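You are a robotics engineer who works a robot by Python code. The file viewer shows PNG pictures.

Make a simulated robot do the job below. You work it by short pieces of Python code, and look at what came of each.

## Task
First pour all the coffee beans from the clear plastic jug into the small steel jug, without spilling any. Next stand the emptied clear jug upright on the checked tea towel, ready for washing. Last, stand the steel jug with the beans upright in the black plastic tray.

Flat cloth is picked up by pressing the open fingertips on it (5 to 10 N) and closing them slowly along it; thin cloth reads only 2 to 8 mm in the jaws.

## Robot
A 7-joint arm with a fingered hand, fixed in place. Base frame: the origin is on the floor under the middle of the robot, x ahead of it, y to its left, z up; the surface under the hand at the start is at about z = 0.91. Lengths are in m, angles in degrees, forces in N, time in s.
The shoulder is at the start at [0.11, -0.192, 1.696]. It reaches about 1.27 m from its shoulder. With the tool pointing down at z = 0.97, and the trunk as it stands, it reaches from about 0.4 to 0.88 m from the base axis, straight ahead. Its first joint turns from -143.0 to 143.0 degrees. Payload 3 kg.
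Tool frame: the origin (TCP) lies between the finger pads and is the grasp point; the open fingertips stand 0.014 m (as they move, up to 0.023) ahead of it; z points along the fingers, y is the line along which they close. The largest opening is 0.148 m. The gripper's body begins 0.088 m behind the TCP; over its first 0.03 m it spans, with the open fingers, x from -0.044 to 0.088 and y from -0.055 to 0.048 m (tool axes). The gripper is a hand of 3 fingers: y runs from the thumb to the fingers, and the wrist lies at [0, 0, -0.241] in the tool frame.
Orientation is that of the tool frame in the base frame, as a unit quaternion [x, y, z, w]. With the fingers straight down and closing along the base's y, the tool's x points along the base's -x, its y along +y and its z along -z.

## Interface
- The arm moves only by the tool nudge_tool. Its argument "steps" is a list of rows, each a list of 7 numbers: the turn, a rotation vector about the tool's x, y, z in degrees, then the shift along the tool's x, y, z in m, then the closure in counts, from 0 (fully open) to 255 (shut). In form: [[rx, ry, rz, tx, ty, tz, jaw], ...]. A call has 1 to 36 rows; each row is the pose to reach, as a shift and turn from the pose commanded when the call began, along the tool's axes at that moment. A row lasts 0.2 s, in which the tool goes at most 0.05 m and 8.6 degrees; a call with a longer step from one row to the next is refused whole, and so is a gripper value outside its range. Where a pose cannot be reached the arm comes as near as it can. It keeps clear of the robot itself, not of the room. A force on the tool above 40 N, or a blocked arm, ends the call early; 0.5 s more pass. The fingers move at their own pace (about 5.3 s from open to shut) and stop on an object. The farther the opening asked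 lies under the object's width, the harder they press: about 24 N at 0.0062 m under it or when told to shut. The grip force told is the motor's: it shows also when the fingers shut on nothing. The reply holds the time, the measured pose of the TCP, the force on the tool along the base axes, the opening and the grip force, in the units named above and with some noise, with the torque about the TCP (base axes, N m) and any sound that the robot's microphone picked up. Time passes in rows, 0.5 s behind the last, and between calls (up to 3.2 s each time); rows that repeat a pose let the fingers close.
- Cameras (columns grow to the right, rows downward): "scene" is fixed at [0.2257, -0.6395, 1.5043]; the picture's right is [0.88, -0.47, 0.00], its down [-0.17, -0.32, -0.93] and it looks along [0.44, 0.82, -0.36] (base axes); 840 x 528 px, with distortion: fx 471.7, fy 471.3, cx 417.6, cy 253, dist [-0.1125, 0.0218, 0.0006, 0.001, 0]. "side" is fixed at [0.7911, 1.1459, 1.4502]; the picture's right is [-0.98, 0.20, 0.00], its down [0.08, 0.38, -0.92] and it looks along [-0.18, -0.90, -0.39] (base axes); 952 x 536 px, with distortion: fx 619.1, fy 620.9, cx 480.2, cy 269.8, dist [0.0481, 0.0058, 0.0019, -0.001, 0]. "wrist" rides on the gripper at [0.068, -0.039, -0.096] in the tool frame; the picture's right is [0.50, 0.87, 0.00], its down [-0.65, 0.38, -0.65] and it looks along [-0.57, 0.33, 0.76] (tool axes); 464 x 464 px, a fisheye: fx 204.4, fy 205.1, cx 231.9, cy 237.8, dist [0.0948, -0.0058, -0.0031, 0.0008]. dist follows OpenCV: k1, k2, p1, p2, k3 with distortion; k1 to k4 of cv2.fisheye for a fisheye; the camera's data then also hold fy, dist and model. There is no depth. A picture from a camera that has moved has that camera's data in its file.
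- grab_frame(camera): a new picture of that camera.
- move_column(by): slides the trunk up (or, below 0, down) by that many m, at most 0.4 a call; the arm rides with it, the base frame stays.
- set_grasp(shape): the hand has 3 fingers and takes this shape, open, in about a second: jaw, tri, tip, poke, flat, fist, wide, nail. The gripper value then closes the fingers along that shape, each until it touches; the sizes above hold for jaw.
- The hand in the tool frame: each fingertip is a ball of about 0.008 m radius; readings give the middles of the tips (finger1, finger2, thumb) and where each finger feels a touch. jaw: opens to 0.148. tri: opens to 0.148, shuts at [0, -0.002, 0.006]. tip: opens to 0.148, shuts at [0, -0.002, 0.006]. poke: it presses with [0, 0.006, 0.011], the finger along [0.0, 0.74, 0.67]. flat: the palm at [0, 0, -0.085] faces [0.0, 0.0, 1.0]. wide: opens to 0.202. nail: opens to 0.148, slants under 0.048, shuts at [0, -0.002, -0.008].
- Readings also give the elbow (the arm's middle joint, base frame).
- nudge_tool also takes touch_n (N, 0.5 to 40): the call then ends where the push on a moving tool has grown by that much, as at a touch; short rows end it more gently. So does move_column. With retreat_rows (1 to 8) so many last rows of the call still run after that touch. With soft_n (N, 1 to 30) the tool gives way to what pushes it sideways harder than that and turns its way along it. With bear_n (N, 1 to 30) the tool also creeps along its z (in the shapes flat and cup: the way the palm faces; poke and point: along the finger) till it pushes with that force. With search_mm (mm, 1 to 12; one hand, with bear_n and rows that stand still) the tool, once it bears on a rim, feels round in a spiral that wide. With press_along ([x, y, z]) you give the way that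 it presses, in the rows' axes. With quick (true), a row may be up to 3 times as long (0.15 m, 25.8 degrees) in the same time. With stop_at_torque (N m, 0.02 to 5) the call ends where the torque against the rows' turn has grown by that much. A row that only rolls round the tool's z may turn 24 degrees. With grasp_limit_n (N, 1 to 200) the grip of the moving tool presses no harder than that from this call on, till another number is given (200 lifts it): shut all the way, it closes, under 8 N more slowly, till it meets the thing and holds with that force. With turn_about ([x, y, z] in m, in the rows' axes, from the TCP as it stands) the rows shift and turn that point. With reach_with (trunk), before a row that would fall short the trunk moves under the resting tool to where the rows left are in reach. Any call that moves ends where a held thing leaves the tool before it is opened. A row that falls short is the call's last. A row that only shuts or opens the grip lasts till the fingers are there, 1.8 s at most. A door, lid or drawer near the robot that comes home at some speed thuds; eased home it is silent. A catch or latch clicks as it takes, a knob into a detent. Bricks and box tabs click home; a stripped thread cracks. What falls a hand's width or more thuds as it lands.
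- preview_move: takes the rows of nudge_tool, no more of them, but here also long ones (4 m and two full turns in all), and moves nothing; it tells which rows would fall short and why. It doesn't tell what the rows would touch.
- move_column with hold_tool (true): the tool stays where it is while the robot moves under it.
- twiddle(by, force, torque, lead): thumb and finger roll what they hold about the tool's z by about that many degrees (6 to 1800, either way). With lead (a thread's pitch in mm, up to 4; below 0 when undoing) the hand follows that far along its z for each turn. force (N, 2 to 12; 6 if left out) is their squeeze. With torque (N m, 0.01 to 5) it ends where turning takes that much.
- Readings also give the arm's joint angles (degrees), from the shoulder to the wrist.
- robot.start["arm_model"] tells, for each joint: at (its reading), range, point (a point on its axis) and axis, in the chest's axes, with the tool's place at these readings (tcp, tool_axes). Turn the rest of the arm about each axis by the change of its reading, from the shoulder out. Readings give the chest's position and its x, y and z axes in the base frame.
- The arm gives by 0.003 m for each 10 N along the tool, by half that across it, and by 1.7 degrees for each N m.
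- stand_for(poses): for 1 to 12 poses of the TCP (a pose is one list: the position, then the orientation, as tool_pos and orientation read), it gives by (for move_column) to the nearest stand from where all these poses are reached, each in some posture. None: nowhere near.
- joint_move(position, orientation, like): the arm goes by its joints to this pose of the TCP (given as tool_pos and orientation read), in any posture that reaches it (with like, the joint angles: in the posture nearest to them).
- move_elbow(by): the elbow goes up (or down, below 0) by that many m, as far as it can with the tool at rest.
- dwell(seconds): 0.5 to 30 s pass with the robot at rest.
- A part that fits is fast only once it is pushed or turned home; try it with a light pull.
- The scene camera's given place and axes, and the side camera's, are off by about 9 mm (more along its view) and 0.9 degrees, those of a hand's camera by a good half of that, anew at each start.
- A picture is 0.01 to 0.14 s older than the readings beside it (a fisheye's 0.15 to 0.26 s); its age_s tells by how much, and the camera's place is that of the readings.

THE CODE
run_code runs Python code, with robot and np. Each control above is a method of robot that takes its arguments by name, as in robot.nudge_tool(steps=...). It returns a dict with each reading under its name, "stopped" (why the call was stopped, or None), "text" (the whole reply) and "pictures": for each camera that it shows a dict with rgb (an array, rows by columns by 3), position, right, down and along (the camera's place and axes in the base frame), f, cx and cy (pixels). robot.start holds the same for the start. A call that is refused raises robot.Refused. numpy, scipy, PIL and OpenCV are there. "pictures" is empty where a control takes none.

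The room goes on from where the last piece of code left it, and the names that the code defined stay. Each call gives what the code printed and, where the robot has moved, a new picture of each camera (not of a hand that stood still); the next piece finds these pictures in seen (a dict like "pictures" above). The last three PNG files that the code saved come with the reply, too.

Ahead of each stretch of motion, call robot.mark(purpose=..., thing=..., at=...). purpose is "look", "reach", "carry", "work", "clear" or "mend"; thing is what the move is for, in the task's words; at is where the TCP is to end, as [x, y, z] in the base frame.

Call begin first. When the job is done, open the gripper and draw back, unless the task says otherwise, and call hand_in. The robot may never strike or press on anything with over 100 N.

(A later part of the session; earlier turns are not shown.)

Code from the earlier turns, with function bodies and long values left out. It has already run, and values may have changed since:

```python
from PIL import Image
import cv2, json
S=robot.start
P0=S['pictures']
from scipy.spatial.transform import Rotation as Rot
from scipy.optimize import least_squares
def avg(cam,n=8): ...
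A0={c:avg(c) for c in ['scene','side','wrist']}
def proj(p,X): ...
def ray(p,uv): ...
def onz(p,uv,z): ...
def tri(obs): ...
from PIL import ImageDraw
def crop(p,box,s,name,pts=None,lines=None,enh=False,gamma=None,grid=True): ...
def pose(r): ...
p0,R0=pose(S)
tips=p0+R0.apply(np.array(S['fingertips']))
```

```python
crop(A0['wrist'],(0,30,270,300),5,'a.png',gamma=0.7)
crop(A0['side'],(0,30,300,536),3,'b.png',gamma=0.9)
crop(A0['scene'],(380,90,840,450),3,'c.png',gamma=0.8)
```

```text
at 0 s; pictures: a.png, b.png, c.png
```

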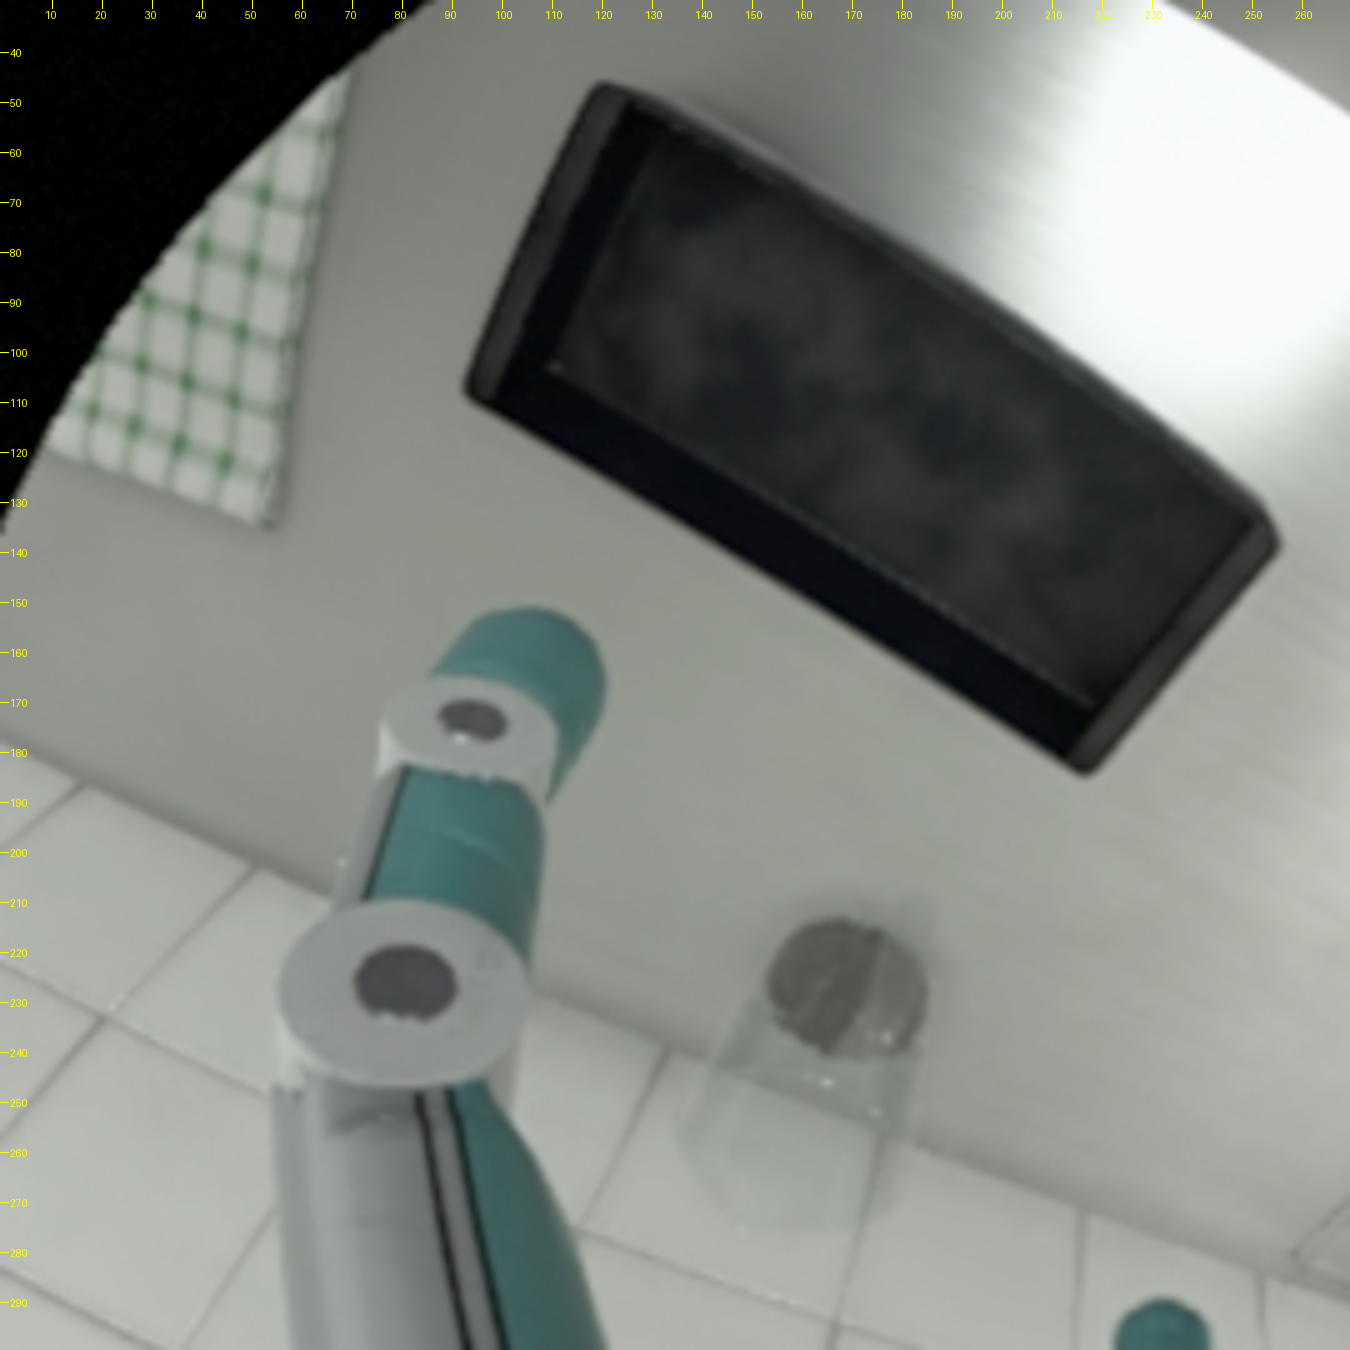

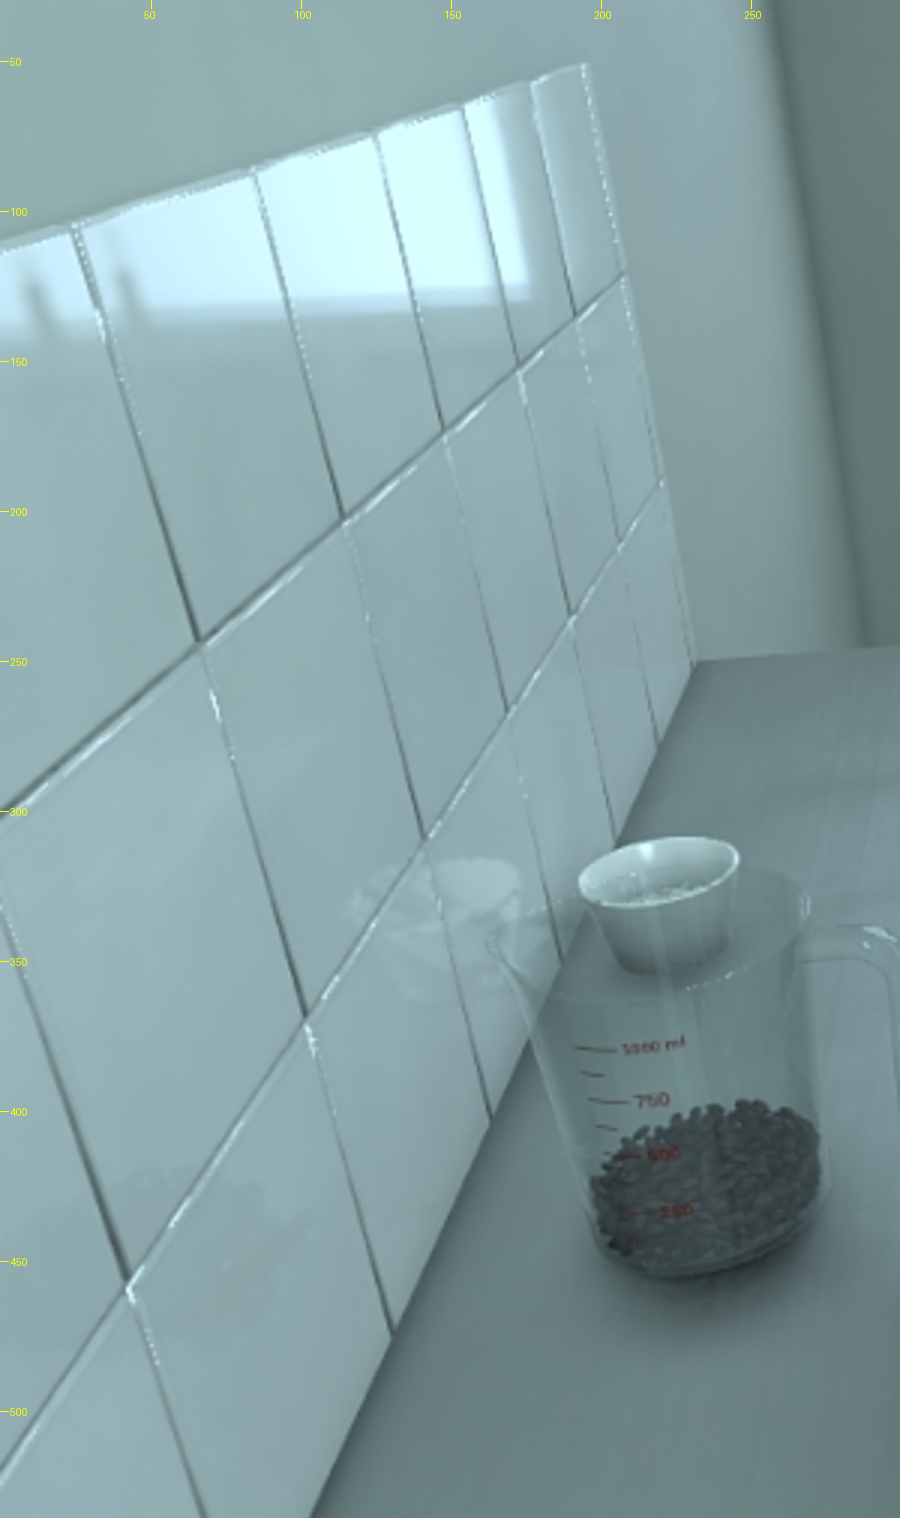

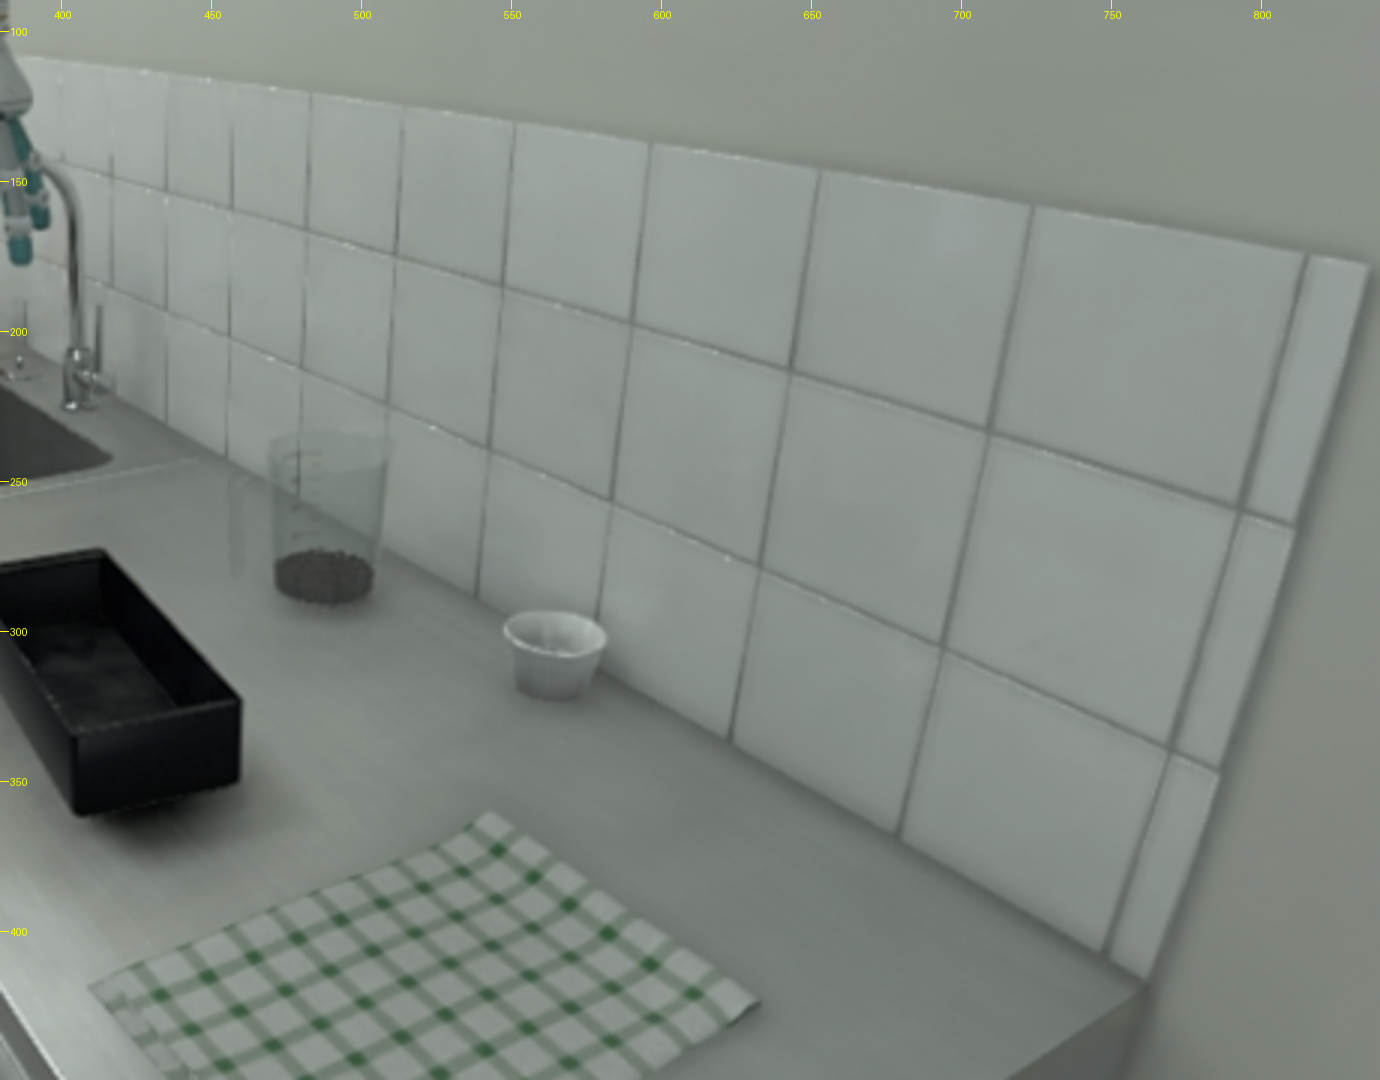

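```python
def px(c,box,s): return np.array([c[0]/s+box[0]-.5,c[1]/s+box[1]-.5])
tile={'scene':{},'side':{},'wrist':{}}
for k,c in {(0,1):(1171,750),(0,2):(1241,511),(1,1):(943,648),(1,2):(990,431),(2,1):(759,568),(2,2):(791,371),(3,1):(611,501),(3,2):(632,323),(4,1):(489,449),(4,2):(502,287),(5,1):(387,404),(5,2):(396,256),(6,1):(302,368),(6,2):(307,229),(7,1):(229,336),(7,2):(232,208),(0,0):(1105,956),(1,0):(899,837),(2,0):(729,741),(4,0):(477,597)}.items(): tile['scene'][k]=px(c,(380,90),3)
for k,c in {(1,2):(577,318),(1,1):(620,546),(1,0):(658,745),(2,2):(520,369),(2,1):(571,620),(3,2):(445,432),(3,1):(509,713),(4,2):(344,520),(4,1):(424,842),(4,0):(492,1120),(5,2):(200,644),(5,1):(307,1020),(5,0):(392,1337),(6,1):(128,1285)}.items(): tile['side'][k]=px(c,(0,30),3)
for k in tile['side']:
    if k in tile['scene']: print(k,*tri([(A0[c],tile[c][k]) for c in ('scene','side')]))
for c in [(88,783),(258,866),(669,1048),(882,1135),(1082,1210),(1259,1275)]:
    print(onz(A0['wrist'],px(c,(0,30),5),0.91))
```

```text
(1, 2) [ 1.10484762 -0.18069684  1.22115637] [array([-2.2,  4.4]), array([-2.5, -4.5])]
(1, 1) [ 1.10611227 -0.18043779  1.0656753 ] [array([-2.9,  4. ]), array([-3.1, -4. ])]
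(1, 0) [ 1.1060883  -0.18187506  0.91479836] [array([-3. ,  3.3]), array([-3.3, -3.2])]
(2, 2) [ 1.10469366 -0.0277311   1.2205513 ] [array([-2. ,  4.1]), array([-3. , -5.2])]
(2, 1) [ 1.10554519 -0.02715238  1.06567472] [array([-2.5,  3.5]), array([-3.6, -4.3])]
(3, 2) [1.10508714 0.1240927  1.22091283] [array([-1.8,  3.7]), array([-3.8, -5.9])]
(3, 1) [1.10537238 0.12493495 1.06703169] [array([-2.6,  3.5]), array([-4.7, -5.2])]
(4, 2) [1.10584494 0.27573193 1.21928251] [array([-1.6,  3.3]), array([-4.6, -6.6])]
(4, 1) [1.10675044 0.27750887 1.0652751 ] [array([-2.6,  3.4]), array([-6.2, -6.2])]
(4, 0) [1.10744418 0.27828861 0.91282971] [array([-3.5,  3.4]), array([-7.8, -6. ])]
(5, 2) [1.1074828  0.42680578 1.21838958] [array([-1.7,  3.2]), array([-6.6, -8.3])]
(5, 1) [1.10770128 0.43098948 1.06475534] [array([-2.8,  3.5]), array([-9., -8.])]
(6, 1) [1.10982023 0.58361533 1.06289195] [array([-2.9,  3.4]), array([-13. ,  -9.9])]
[ 1.09731058 -0.1764367   0.91      ]
[ 1.09883046 -0.02414747  0.91      ]
[1.10047455 0.28559644 0.91      ]
[1.10193086 0.44002398 0.91      ]
[1.10116654 0.5943903  0.91      ]
[1.1026284  0.75035175 0.91      ]
at 0 s; pictures: none, as the robot has not moved
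```

```python
for k,c in {(1,0):(88,783),(2,0):(258,866),(4,0):(669,1048),(5,0):(882,1135),(6,0):(1082,1210),(7,0):(1259,1275),(2,1):(104,1019),(4,1):(580,1234),(5,1):(835,1324)}.items(): tile['wrist'][k]=px(c,(0,30),5)
tile['wrist'].pop((2,1))
# check row 1 ids
for k in [(1,1),(2,1),(3,1),(4,1),(5,1)]: print(k,(proj(A0['wrist'],[1.1,-0.33+0.153*k[0],0.91+.153*k[1]])[0]+.5-[0,30])*5)
free={
 'trayA':{'scene':px((94,127),(350,255),5),'side':px((1097,968),(310,220),6),'wrist':px((1279,545),(0,30),5)},   # -x,+y
 'trayB':{'scene':px((320,91),(350,255),5),'side':px((510,998),(310,220),6),'wrist':px((1087,777),(0,30),5)},   # +x,+y
 'trayC':{'scene':px((551,342),(350,255),5),'side':px((557,424),(310,220),6),'wrist':px((463,392),(0,30),5)},   # +x,-y
 'trayD':{'scene':px((274,400),(350,255),5),'side':px((997,405),(310,220),6),'wrist':px((599,81),(0,30),5)},
 'tw_a':{'scene':px((296,821),(350,255),5),'side':px((1100,375),(310,220),6)},
 'tw_g1':{'scene':px((980,593),(350,255),5),'side':px((220,412),(310,220),6),'wrist':px((226,462),(0,30),5)},
 'tw_g2':{'scene':px((1306,831),(350,255),5),'side':px((204,235),(310,220),6)},
 'tw_g3':{'scene':px((704,1156),(350,255),5),'side':px((897,171),(310,220),6)},
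 'st_spout':{'scene':px((200,335),(275,230),14),'side':px((798,297),(550,390),6),'wrist':px((1164,409),(0,0),3)},
}
tipobs={'side':[px((852,933),(400,0),6),px((141,970),(400,0),6),px((391,830),(400,0),6)],
        'scene':[px((168,808),(320,80),9),px((662,755),(320,80),9),px((602,860),(320,80),9)]}
def adj(p,v):
    q=dict(p); R=Rot.from_rotvec(v[:3]); q['position']=p['position']+v[3:6]
    for k in('right','down','along'): q[k]=R.apply(p[k])
    return q
cams=['scene','side','wrist']
fk=list(free)
x0=np.r_[np.zeros(18),1.1,-0.33,0.91,0.153,0.153,0,0.91,np.concatenate([tri([(A0[c],u) for c,u in free[k].items()])[0] for k in fk])]
def res(x,show=False):
    C={c:adj(A0[c],x[6*i:6*i+6]) for i,c in enumerate(cams)}
    r=[]
    for i,c in enumerate(cams):
        f=1 if i<2 else .55
        r+=list(x[6*i:6*i+3]/np.radians(.55*f))+list(x[6*i+3:6*i+6]/(.006*f))
    X0,Y0,Z0,py,pz,yaw,zc=x[18:25]
    for c in cams:
        for k,u in tile[c].items():
            e=proj(C[c],[X0+yaw*py*k[0],Y0+py*k[0],Z0+pz*k[1] if k[1] else zc])[0]-u
            r+=list(e/(.5 if k[1] else 1.))
            if show and np.abs(e).max()>1: print(c,k,e.round(1))
    r.append(yaw/0.01); r.append((zc-.91)/.004)
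    for j,k in enumerate(fk):
        for c,u in free[k].items():
            e=proj(C[c],x[25+3*j:28+3*j])[0]-u; r+=list(e/.8)
            if show and np.abs(e).max()>1: print(c,k,e.round(1))
    for c,us in tipobs.items():
        e=proj(C[c],tips)-np.array(us); r+=list(e.ravel()/.8)
        if show: print(c,e.round(1))
    return np.array(r)
sol=least_squares(res,x0,loss='soft_l1'); x=sol.x; res(x,True)
print(np.degrees(x[:18].reshape(3,6)[:,:3]).round(2),x[:18].reshape(3,6)[:,3:].round(4),x[18:25].round(4))
for j,k in enumerate(fk): print(k,x[25+3*j:28+3*j].round(4))
ADJ={c:x[6*i:6*i+6].copy() for i,c in enumerate(cams)}
C0={c:adj(A0[c],ADJ[c]) for c in cams}
```

```text
(1, 1) [-75.08067207 918.55367147]
(2, 1) [ 106.74651514 1017.13139961]
(3, 1) [ 326.2307556  1122.63359104]
(4, 1) [ 573.21705168 1226.52811665]
(5, 1) [ 825.96523946 1318.86998511]
side (1, 0) [0.3 1.1]
side [[-0.1 -0.1]
 [ 0.5  0.2]
 [-0.6 -0.1]]
scene [[ 0.4  0.1]
 [-0.3  0.2]
 [ 0.2 -0.3]]
[[ 0.33  0.72  1.03]
 [-0.01 -0.36 -0.62]
 [ 0.01  0.18  0.12]] [[ 0.0054 -0.0034 -0.0062]
 [ 0.0066 -0.0017  0.0004]
 [ 0.0009 -0.0002 -0.0006]] [ 1.0921 -0.3256  0.9112  0.1534  0.1532  0.0044  0.9128]
trayA [0.6353 0.4442 0.9815]
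trayB [0.7646 0.4274 0.9813]
trayC [0.7252 0.1253 0.9823]
trayD [0.5958 0.1415 0.982 ]
tw_a [ 0.5235 -0.0253  0.9122]
tw_g1 [ 0.8281 -0.045   0.9199]
tw_g2 [ 0.8324 -0.2152  0.919 ]
tw_g3 [ 0.5612 -0.2264  0.9176]
st_spout [0.4707 0.6495 1.0165]
at 0 s; pictures: none, as the robot has not moved
```

```python
crop(C0['side'],(150,300,320,470),8,'a.png',enh=(70,170))
crop(C0['scene'],(445,222,525,302),16,'b.png',enh=(80,150))
crop(C0['wrist'],(120,200,210,290),14,'c.png',enh=(100,180))
```

```text
at 0 s; pictures: a.png, b.png, c.png
```

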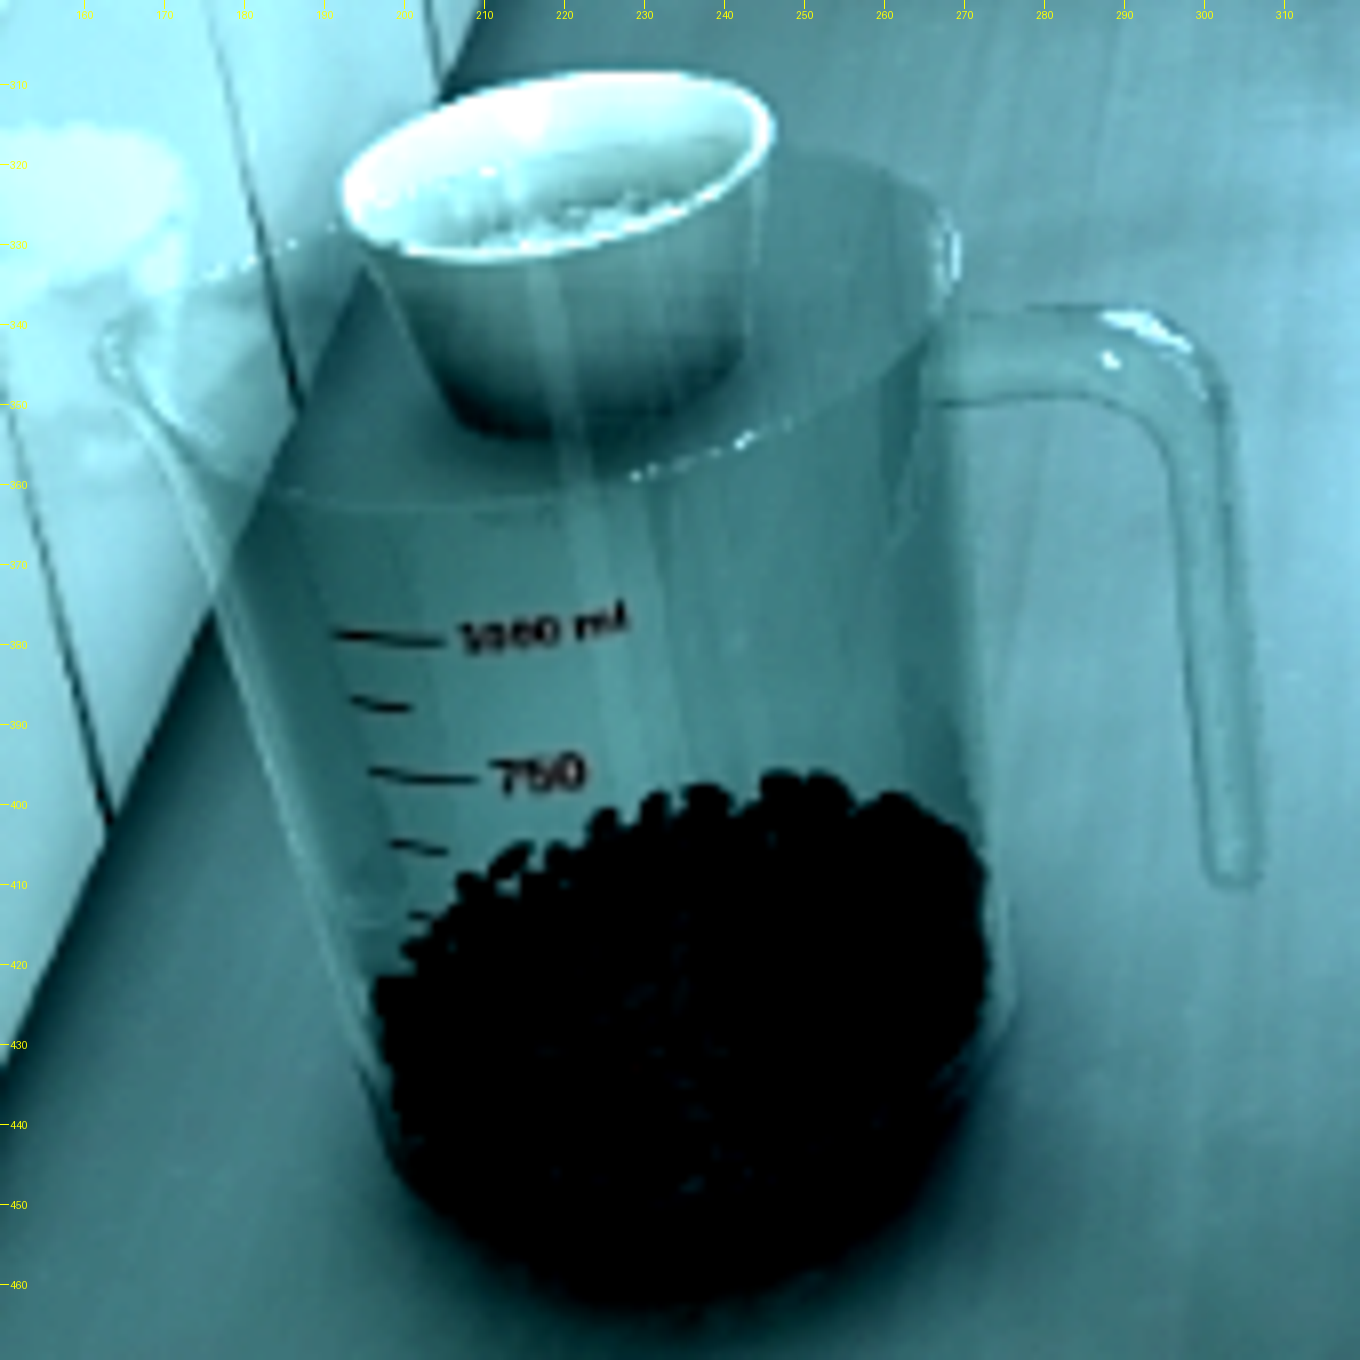

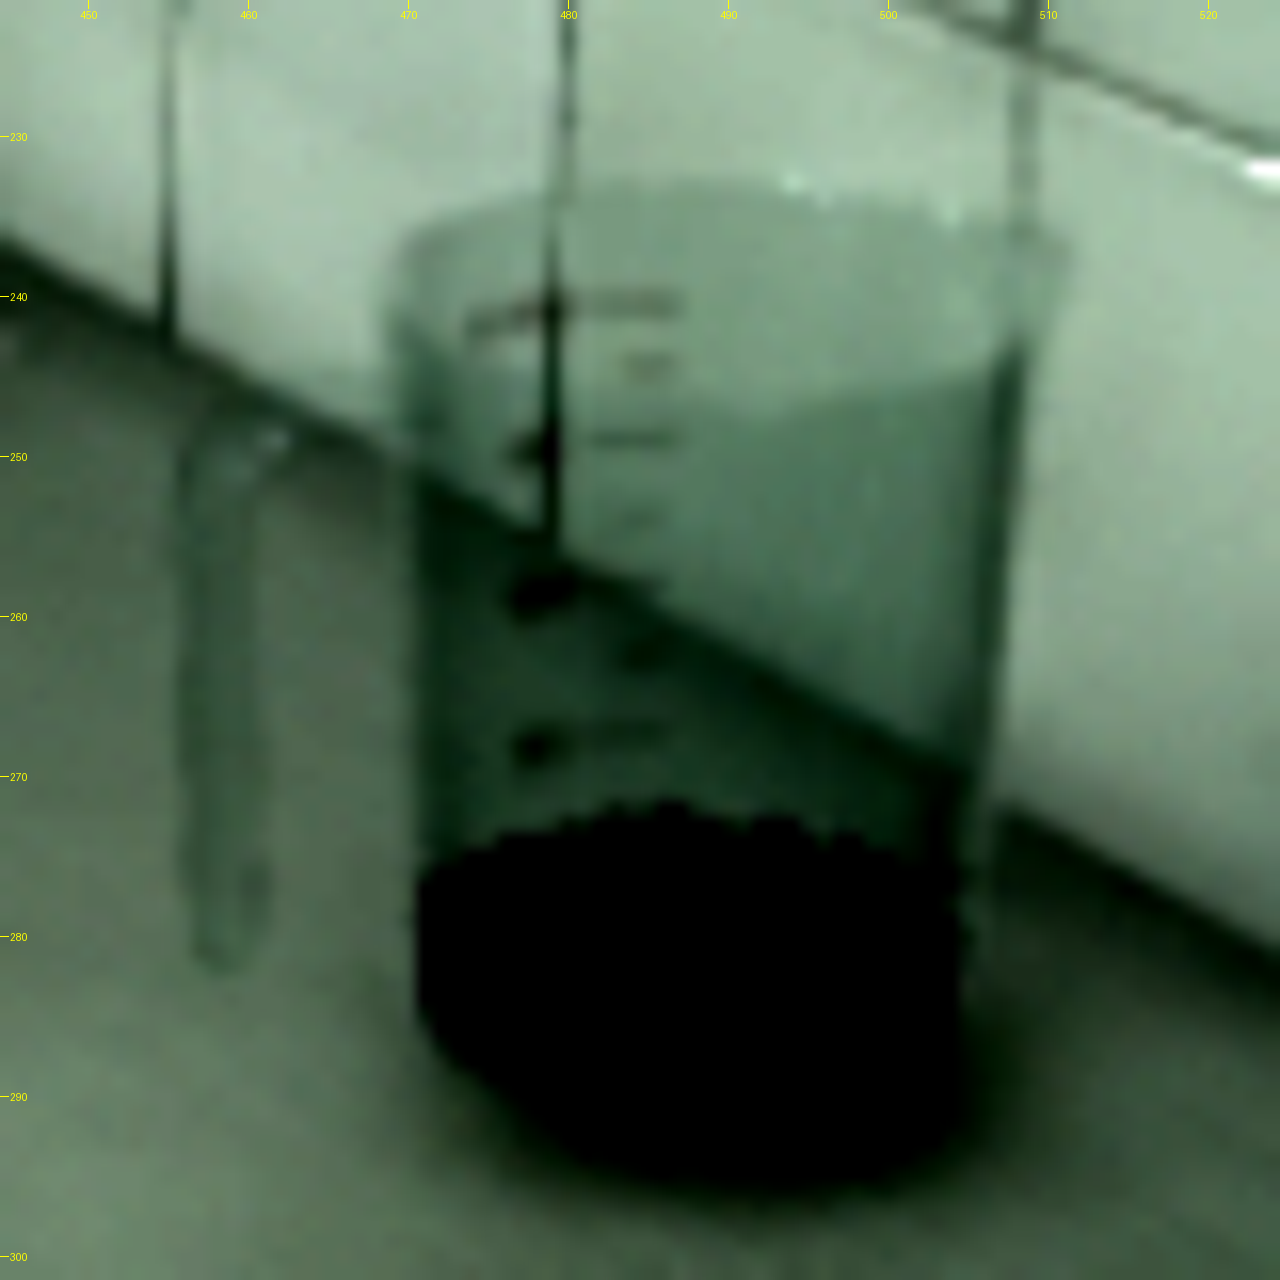

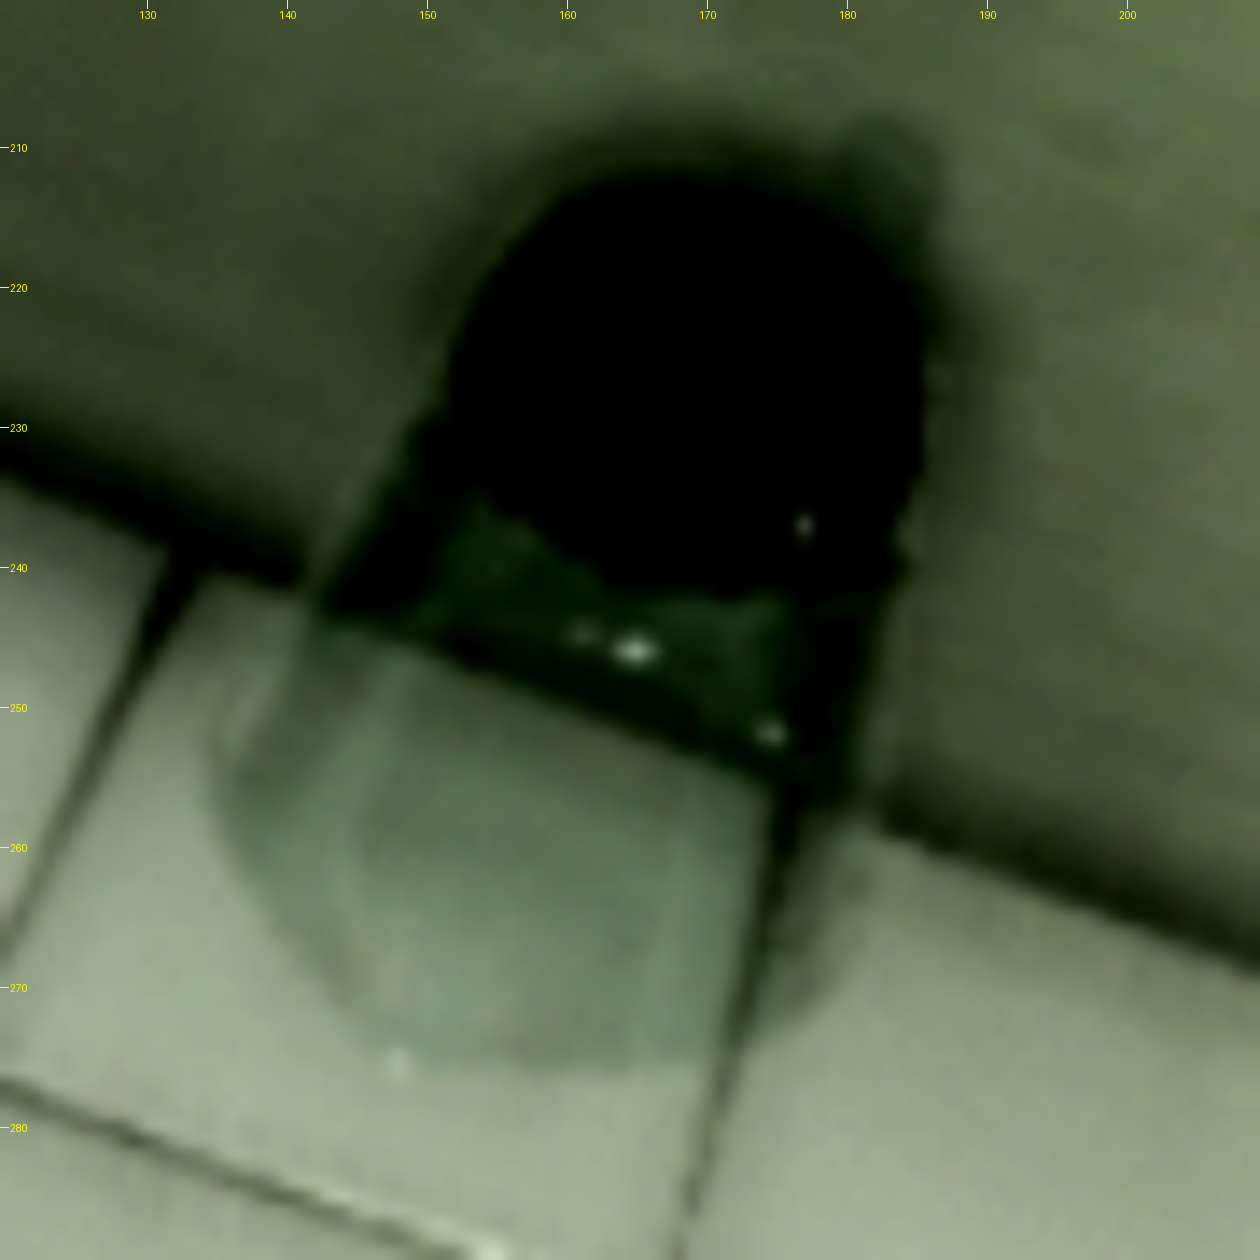

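```python
sd=lambda c:px(c,(150,300),8); sc=lambda c:px(c,(445,222),16); wr=lambda c:px(c,(120,200),14)
print('spout',*tri([(C0['side'],sd((100,345))),(C0['scene'],sc((1072,250))),(C0['wrist'],wr((392,1066)))]))
print('handle bottom',*tri([(C0['side'],sd((1235,880))),(C0['scene'],sc((228,960))),(C0['wrist'],wr((890,130)))]))
print('handle knee',*tri([(C0['side'],sd((1170,375))),(C0['scene'],sc((240,440)))]))
def circ(c,r,z,n=90):
    t=np.linspace(0,2*np.pi,n); return np.stack([c[0]+r*np.cos(t),c[1]+r*np.sin(t),z+0*t],1)
def dcurve(p,L,u):
    P=proj(p,L); a=P[:-1];b=P[1:];t=np.clip(((u-a)*(b-a)).sum(1)/((b-a)**2).sum(1),0,1)
    return np.linalg.norm(a+t[:,None]*(b-a)-u,axis=1).min()
def silh(p,u,c):
    v=ray(p,u);o=p['position'];t=((np.array(c)-o[:2])@v[:2])/(v[:2]@v[:2]);X=o+t*v
    return np.linalg.norm(X[:2]-c),X[2]
rim=[('side',sd(c)) for c in [(320,503),(440,508),(540,498),(640,474),(750,438),(850,395),(925,330),(958,255),(925,190),(850,160),(790,148)]]+[('scene',sc(c)) for c in [(388,300),(420,235),(500,200),(600,183),(700,178),(770,420),(900,395)]]+[('wrist',wr(c)) for c in [(205,760),(870,900),(820,1000),(750,1048)]]
sil=[('side',sd(c)) for c in [(215,620),(290,835),(345,985),(962,520),(985,720),(1012,950)]]+[('scene',sc(c)) for c in [(398,450),(402,650),(405,850),(1030,420),(1008,650),(985,850)]]+[('wrist',wr(c)) for c in [(300,560),(400,400),(895,700),(925,500)]]
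def f(x):
    r=[dcurve(C0[c],circ(x[:2],x[2],x[3],360),u) for c,u in rim]
    for c,u in sil:
        d,z=silh(C0[c],u,x[:2]); r.append((d-(x[4]+x[5]*(z-.912)))*500)
    return r
s=least_squares(f,[.98,.4,.055,1.06,.05,.05]); print(s.x.round(4),np.round(s.fun,1))
J=s.x
crop(C0['side'],(150,300,320,470),7,'a.png',lines=[circ(J[:2],J[2],J[3]),circ(J[:2],J[4],.912)],gamma=.8)
sb=lambda c:px(c,(550,390),6); s2=lambda c:px(c,(275,230),14)
rim2=[('side',sb(c)) for c in [(355,250),(375,200),(430,168),(510,156),(590,166),(375,310),(430,360),(500,390),(590,404),(670,397)]]+[('scene',s2(c)) for c in [(385,255),(490,246),(572,285),(500,342),(375,371)]]
sil2=[('side',sb(c)) for c in [(290,660),(287,740),(745,560),(745,680),(745,460),(345,490)]]+[('scene',s2(c)) for c in [(262,470),(268,650),(280,800),(600,450),(630,620),(652,770)]]
def f2(x):
    r=[dcurve(C0[c],circ(x[:2],x[2],x[3],360),u) for c,u in rim2]
    for c,u in sil2:
        d,z=silh(C0[c],u,x[:2]); r.append((d-(x[4]+x[5]*(z-.912)))*500)
    return r
s=least_squares(f2,[.51,.63,.033,1.015,.04,-.05]); print(s.x.round(4),np.round(s.fun,1)); K=s.x
for c,u in sil2: print(c,np.round(silh(C0[c],u,K[:2]),4))
crop(C0['side'],(550,390,710,536),7,'b.png',lines=[circ(K[:2],K[2],K[3]),circ(K[:2],K[4],.912)])
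crop(C0['wrist'],(310,100,410,190),11,'c.png',lines=[circ(K[:2],K[2],K[3]),circ(K[:2],K[4],.912)])
print('steel handle',*tri([(C0['side'],sb((100,410))),(C0['scene'],s2((810,470)))]))
print('ramekin',*tri([(C0['side'],sd((558,165))),(C0['scene'],px((1075,230),(350,255),5))]))
for u in [(484,231),(540,320),(605,420)]: print('edge',onz(C0['side'],u,.912))
```

```text
spout [1.05201595 0.37070616 1.05375256] [array([-0.5,  0.1]), array([ 0.1, -0.5]), array([ 0.1, -0.7])]
handle bottom [0.88820011 0.39091384 0.9390969 ] [array([ 0.7, -0.4]), array([0. , 0.4]), array([0.1, 0.6])]
handle knee [0.88881959 0.39175175 1.03856024] [array([-0.1, -0.1]), array([-0.1,  0.1])]
[0.9804 0.3791 0.0595 1.0549 0.0505 0.0534] [ 0.2  0.1  0.1  0.4  0.4  0.4  0.1  0.2  0.3  0.2  0.1  0.   0.3  0.1
  0.   0.1  1.   0.1  0.   0.9  0.1  0.1  0.9  0.1 -0.6 -1.  -0.5  0.1
 -0.3 -0.2  0.1 -0.9 -0.4 -0.4  1.2  0.7  0.9  0.4]
[ 0.5142  0.6402  0.0349  1.021   0.0399 -0.0596] [ 0.1  0.1  0.   0.1  0.3  0.1  0.3  0.   0.4  0.2  0.7  0.3  0.3  0.1
  0.8  0.6 -0.3  1.1  1.6  0.6 -1.9 -1.1 -0.8 -1.2  0.4  0.6  0.3]
side [0.0405 0.9241]
side [0.0399 0.9046]
side [0.0386 0.9694]
side [0.0414 0.9429]
side [0.0364 0.9911]
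side [0.0329 0.9659]
scene [0.0332 0.9868]
scene [0.0363 0.9464]
scene [0.0376 0.9118]
scene [0.0365 0.9833]
scene [0.0393 0.944 ]
scene [0.0408 0.9088]
steel handle [0.58775079 0.60968577 0.97888325] [array([-0.5,  0. ]), array([-0.2,  0. ])]
ramekin [1.03717531 0.12688498 0.95958353] [array([0.1, 0.1]), array([ 0.1, -0. ])]
edge [ 0.47303441 -0.3475678   0.912     ]
edge [0.4775094  0.16143146 0.912     ]
edge [0.47736421 0.47046321 0.912     ]
at 0 s; pictures: a.png, b.png, c.png
```

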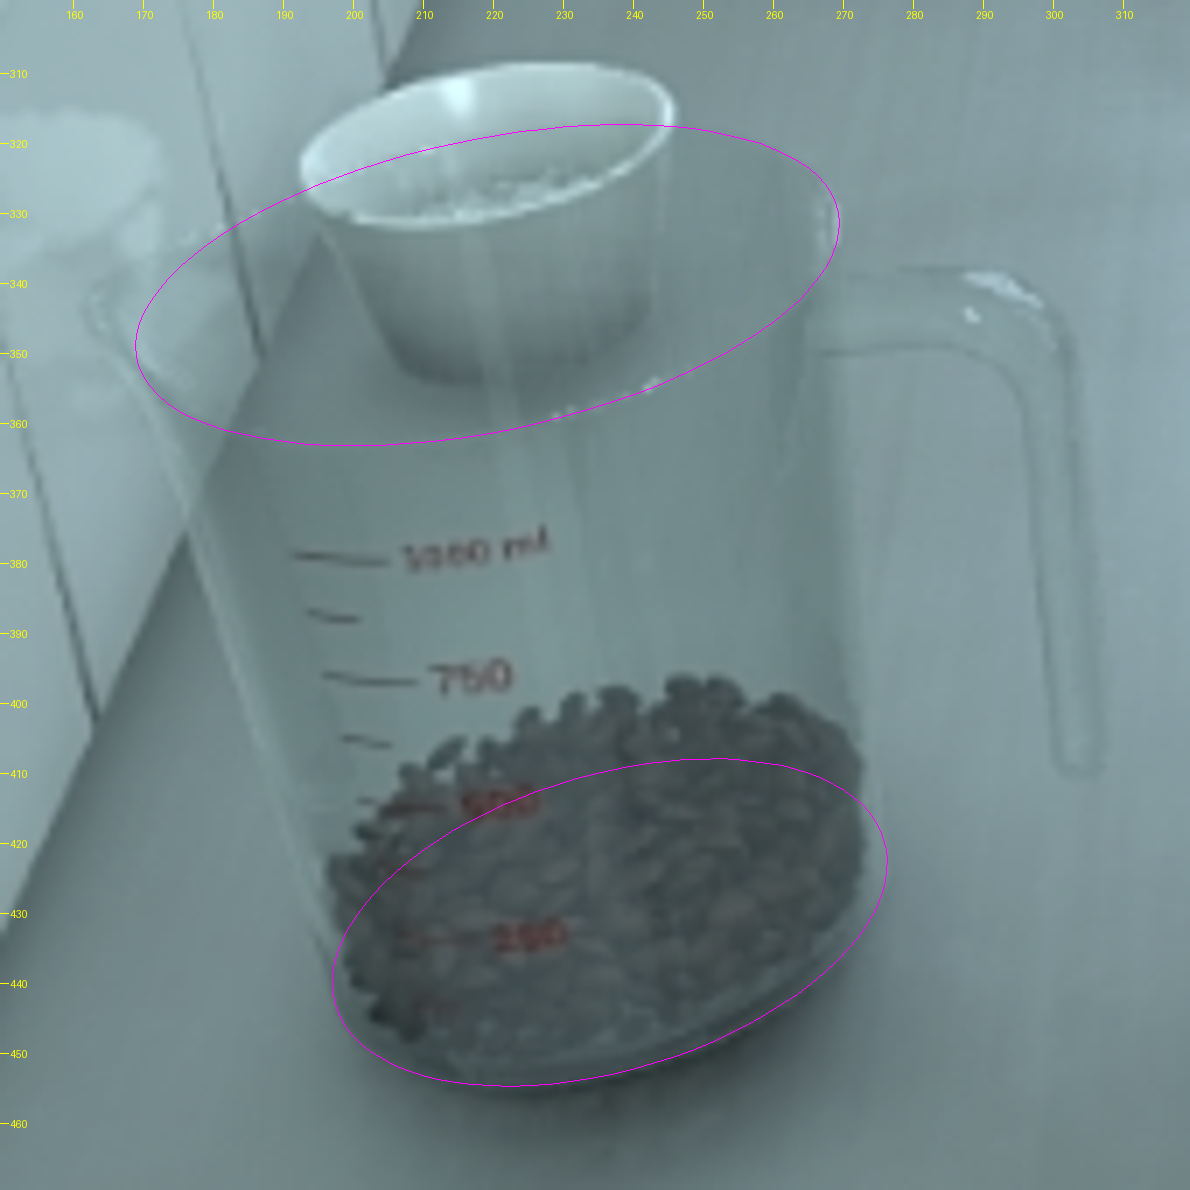

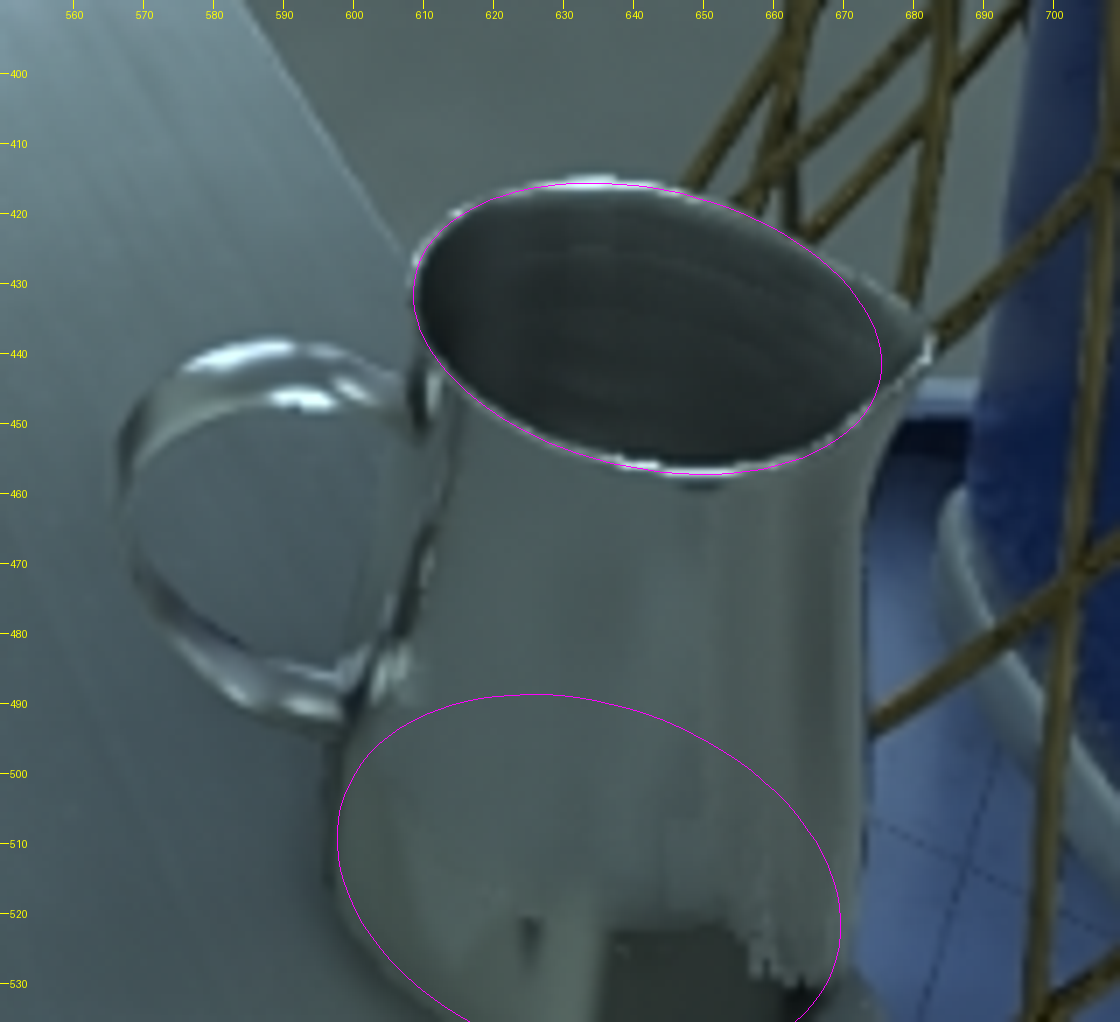

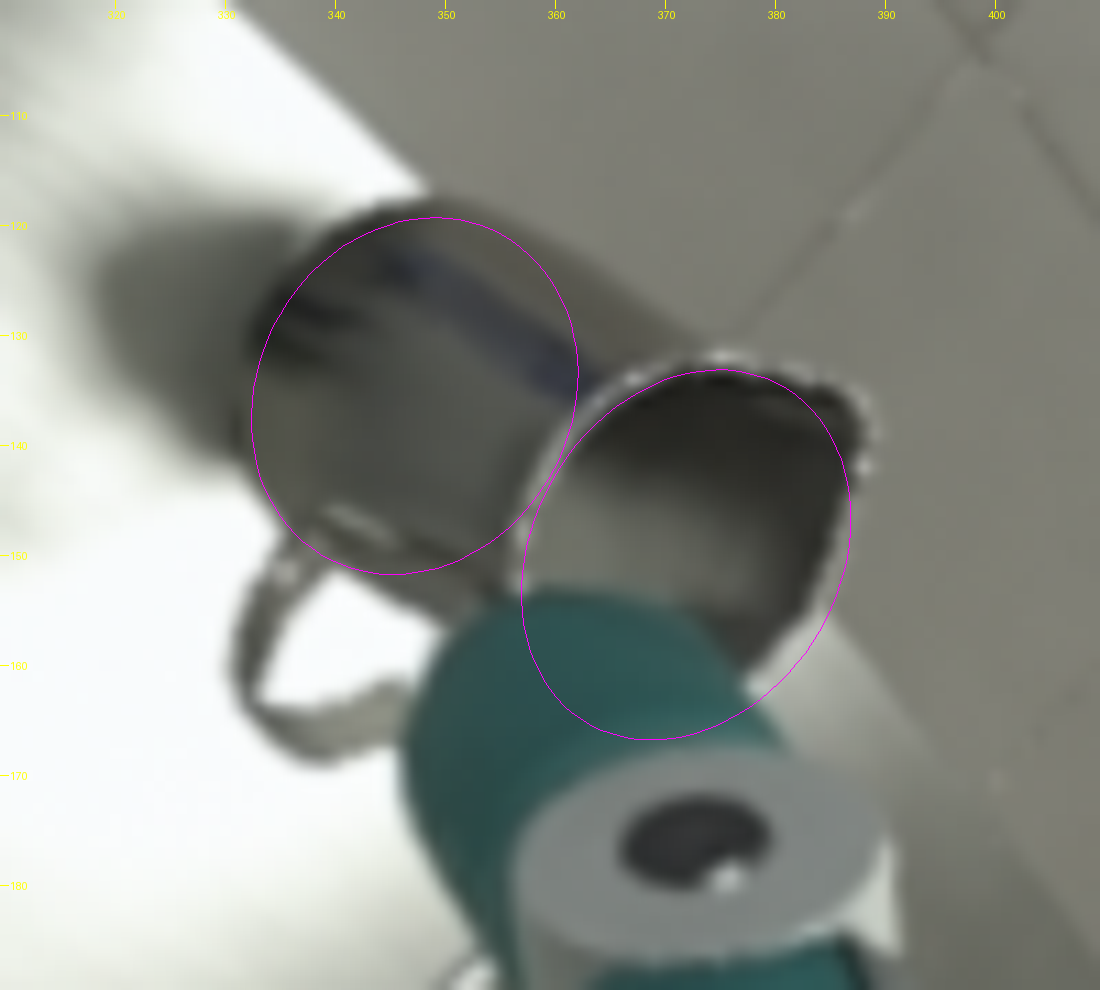

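```python
import time
ZC=.912
JC=np.array([J[0],J[1],ZC]); JAZ=-7.2
ST=np.array([K[0],K[1],K[3]])
def Rz(a): return Rot.from_euler('z',a,degrees=True)
def Ry(a): return Rot.from_euler('y',a,degrees=True)
def Rx(a): return Rot.from_euler('x',a,degrees=True)
def toolR(az,pitch,xup=True):
    # tool z at azimuth az, pitched down; tool x up (or down)
    B=Rot.from_matrix(np.array([[0,0,1],[0,-1,0],[1,0,0]]).T) if xup else Rot.from_matrix(np.array([[0,0,-1],[0,1,0],[1,0,0]]).T)
    return Rz(az)*Ry(pitch)*B
LIP=np.array([.072,0,.142])
def P7(p,R): return [float(v) for v in np.r_[p,R.as_quat()]]
def pourpose(g,az,th,lip):
    Rj=Rz(az)*Ry(th); return lip+Rj.apply(g[0]-LIP),Rj*g[1]
gA=(np.array([-.093,0,.09]),toolR(0,15))
t=time.time()
r=robot.stand_for(poses=[P7(JC+Rz(JAZ).apply(gA[0]),Rz(JAZ)*gA[1])]); print(r,time.time()-t)
for az in [60,30,0,-30,-60,-90,150]:
    print(az,[robot.stand_for(poses=[P7(*pourpose(gA,az,th,ST))]).get('by') for th in (60,80,100,115,130)])
print(robot.stand_for(poses=[P7(ST,R0)]))
```

```text
{'stopped': None, 'text': 'by: -0.6', 'by': -0.6, 'pictures': {}} 0.1554117202758789
60 [0.0, None, None, None, None]
30 [-0.1, None, None, None, None]
0 [None, None, None, None, None]
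-30 [None, None, None, None, None]
-60 [None, None, None, -0.2, -0.2]
-90 [None, None, -0.2, -0.1, 0.0]
150 [None, None, None, None, None]
{'stopped': None, 'text': 'by: None', 'by': None, 'pictures': {}}
at 0 s; pictures: scene, wrist, side
```

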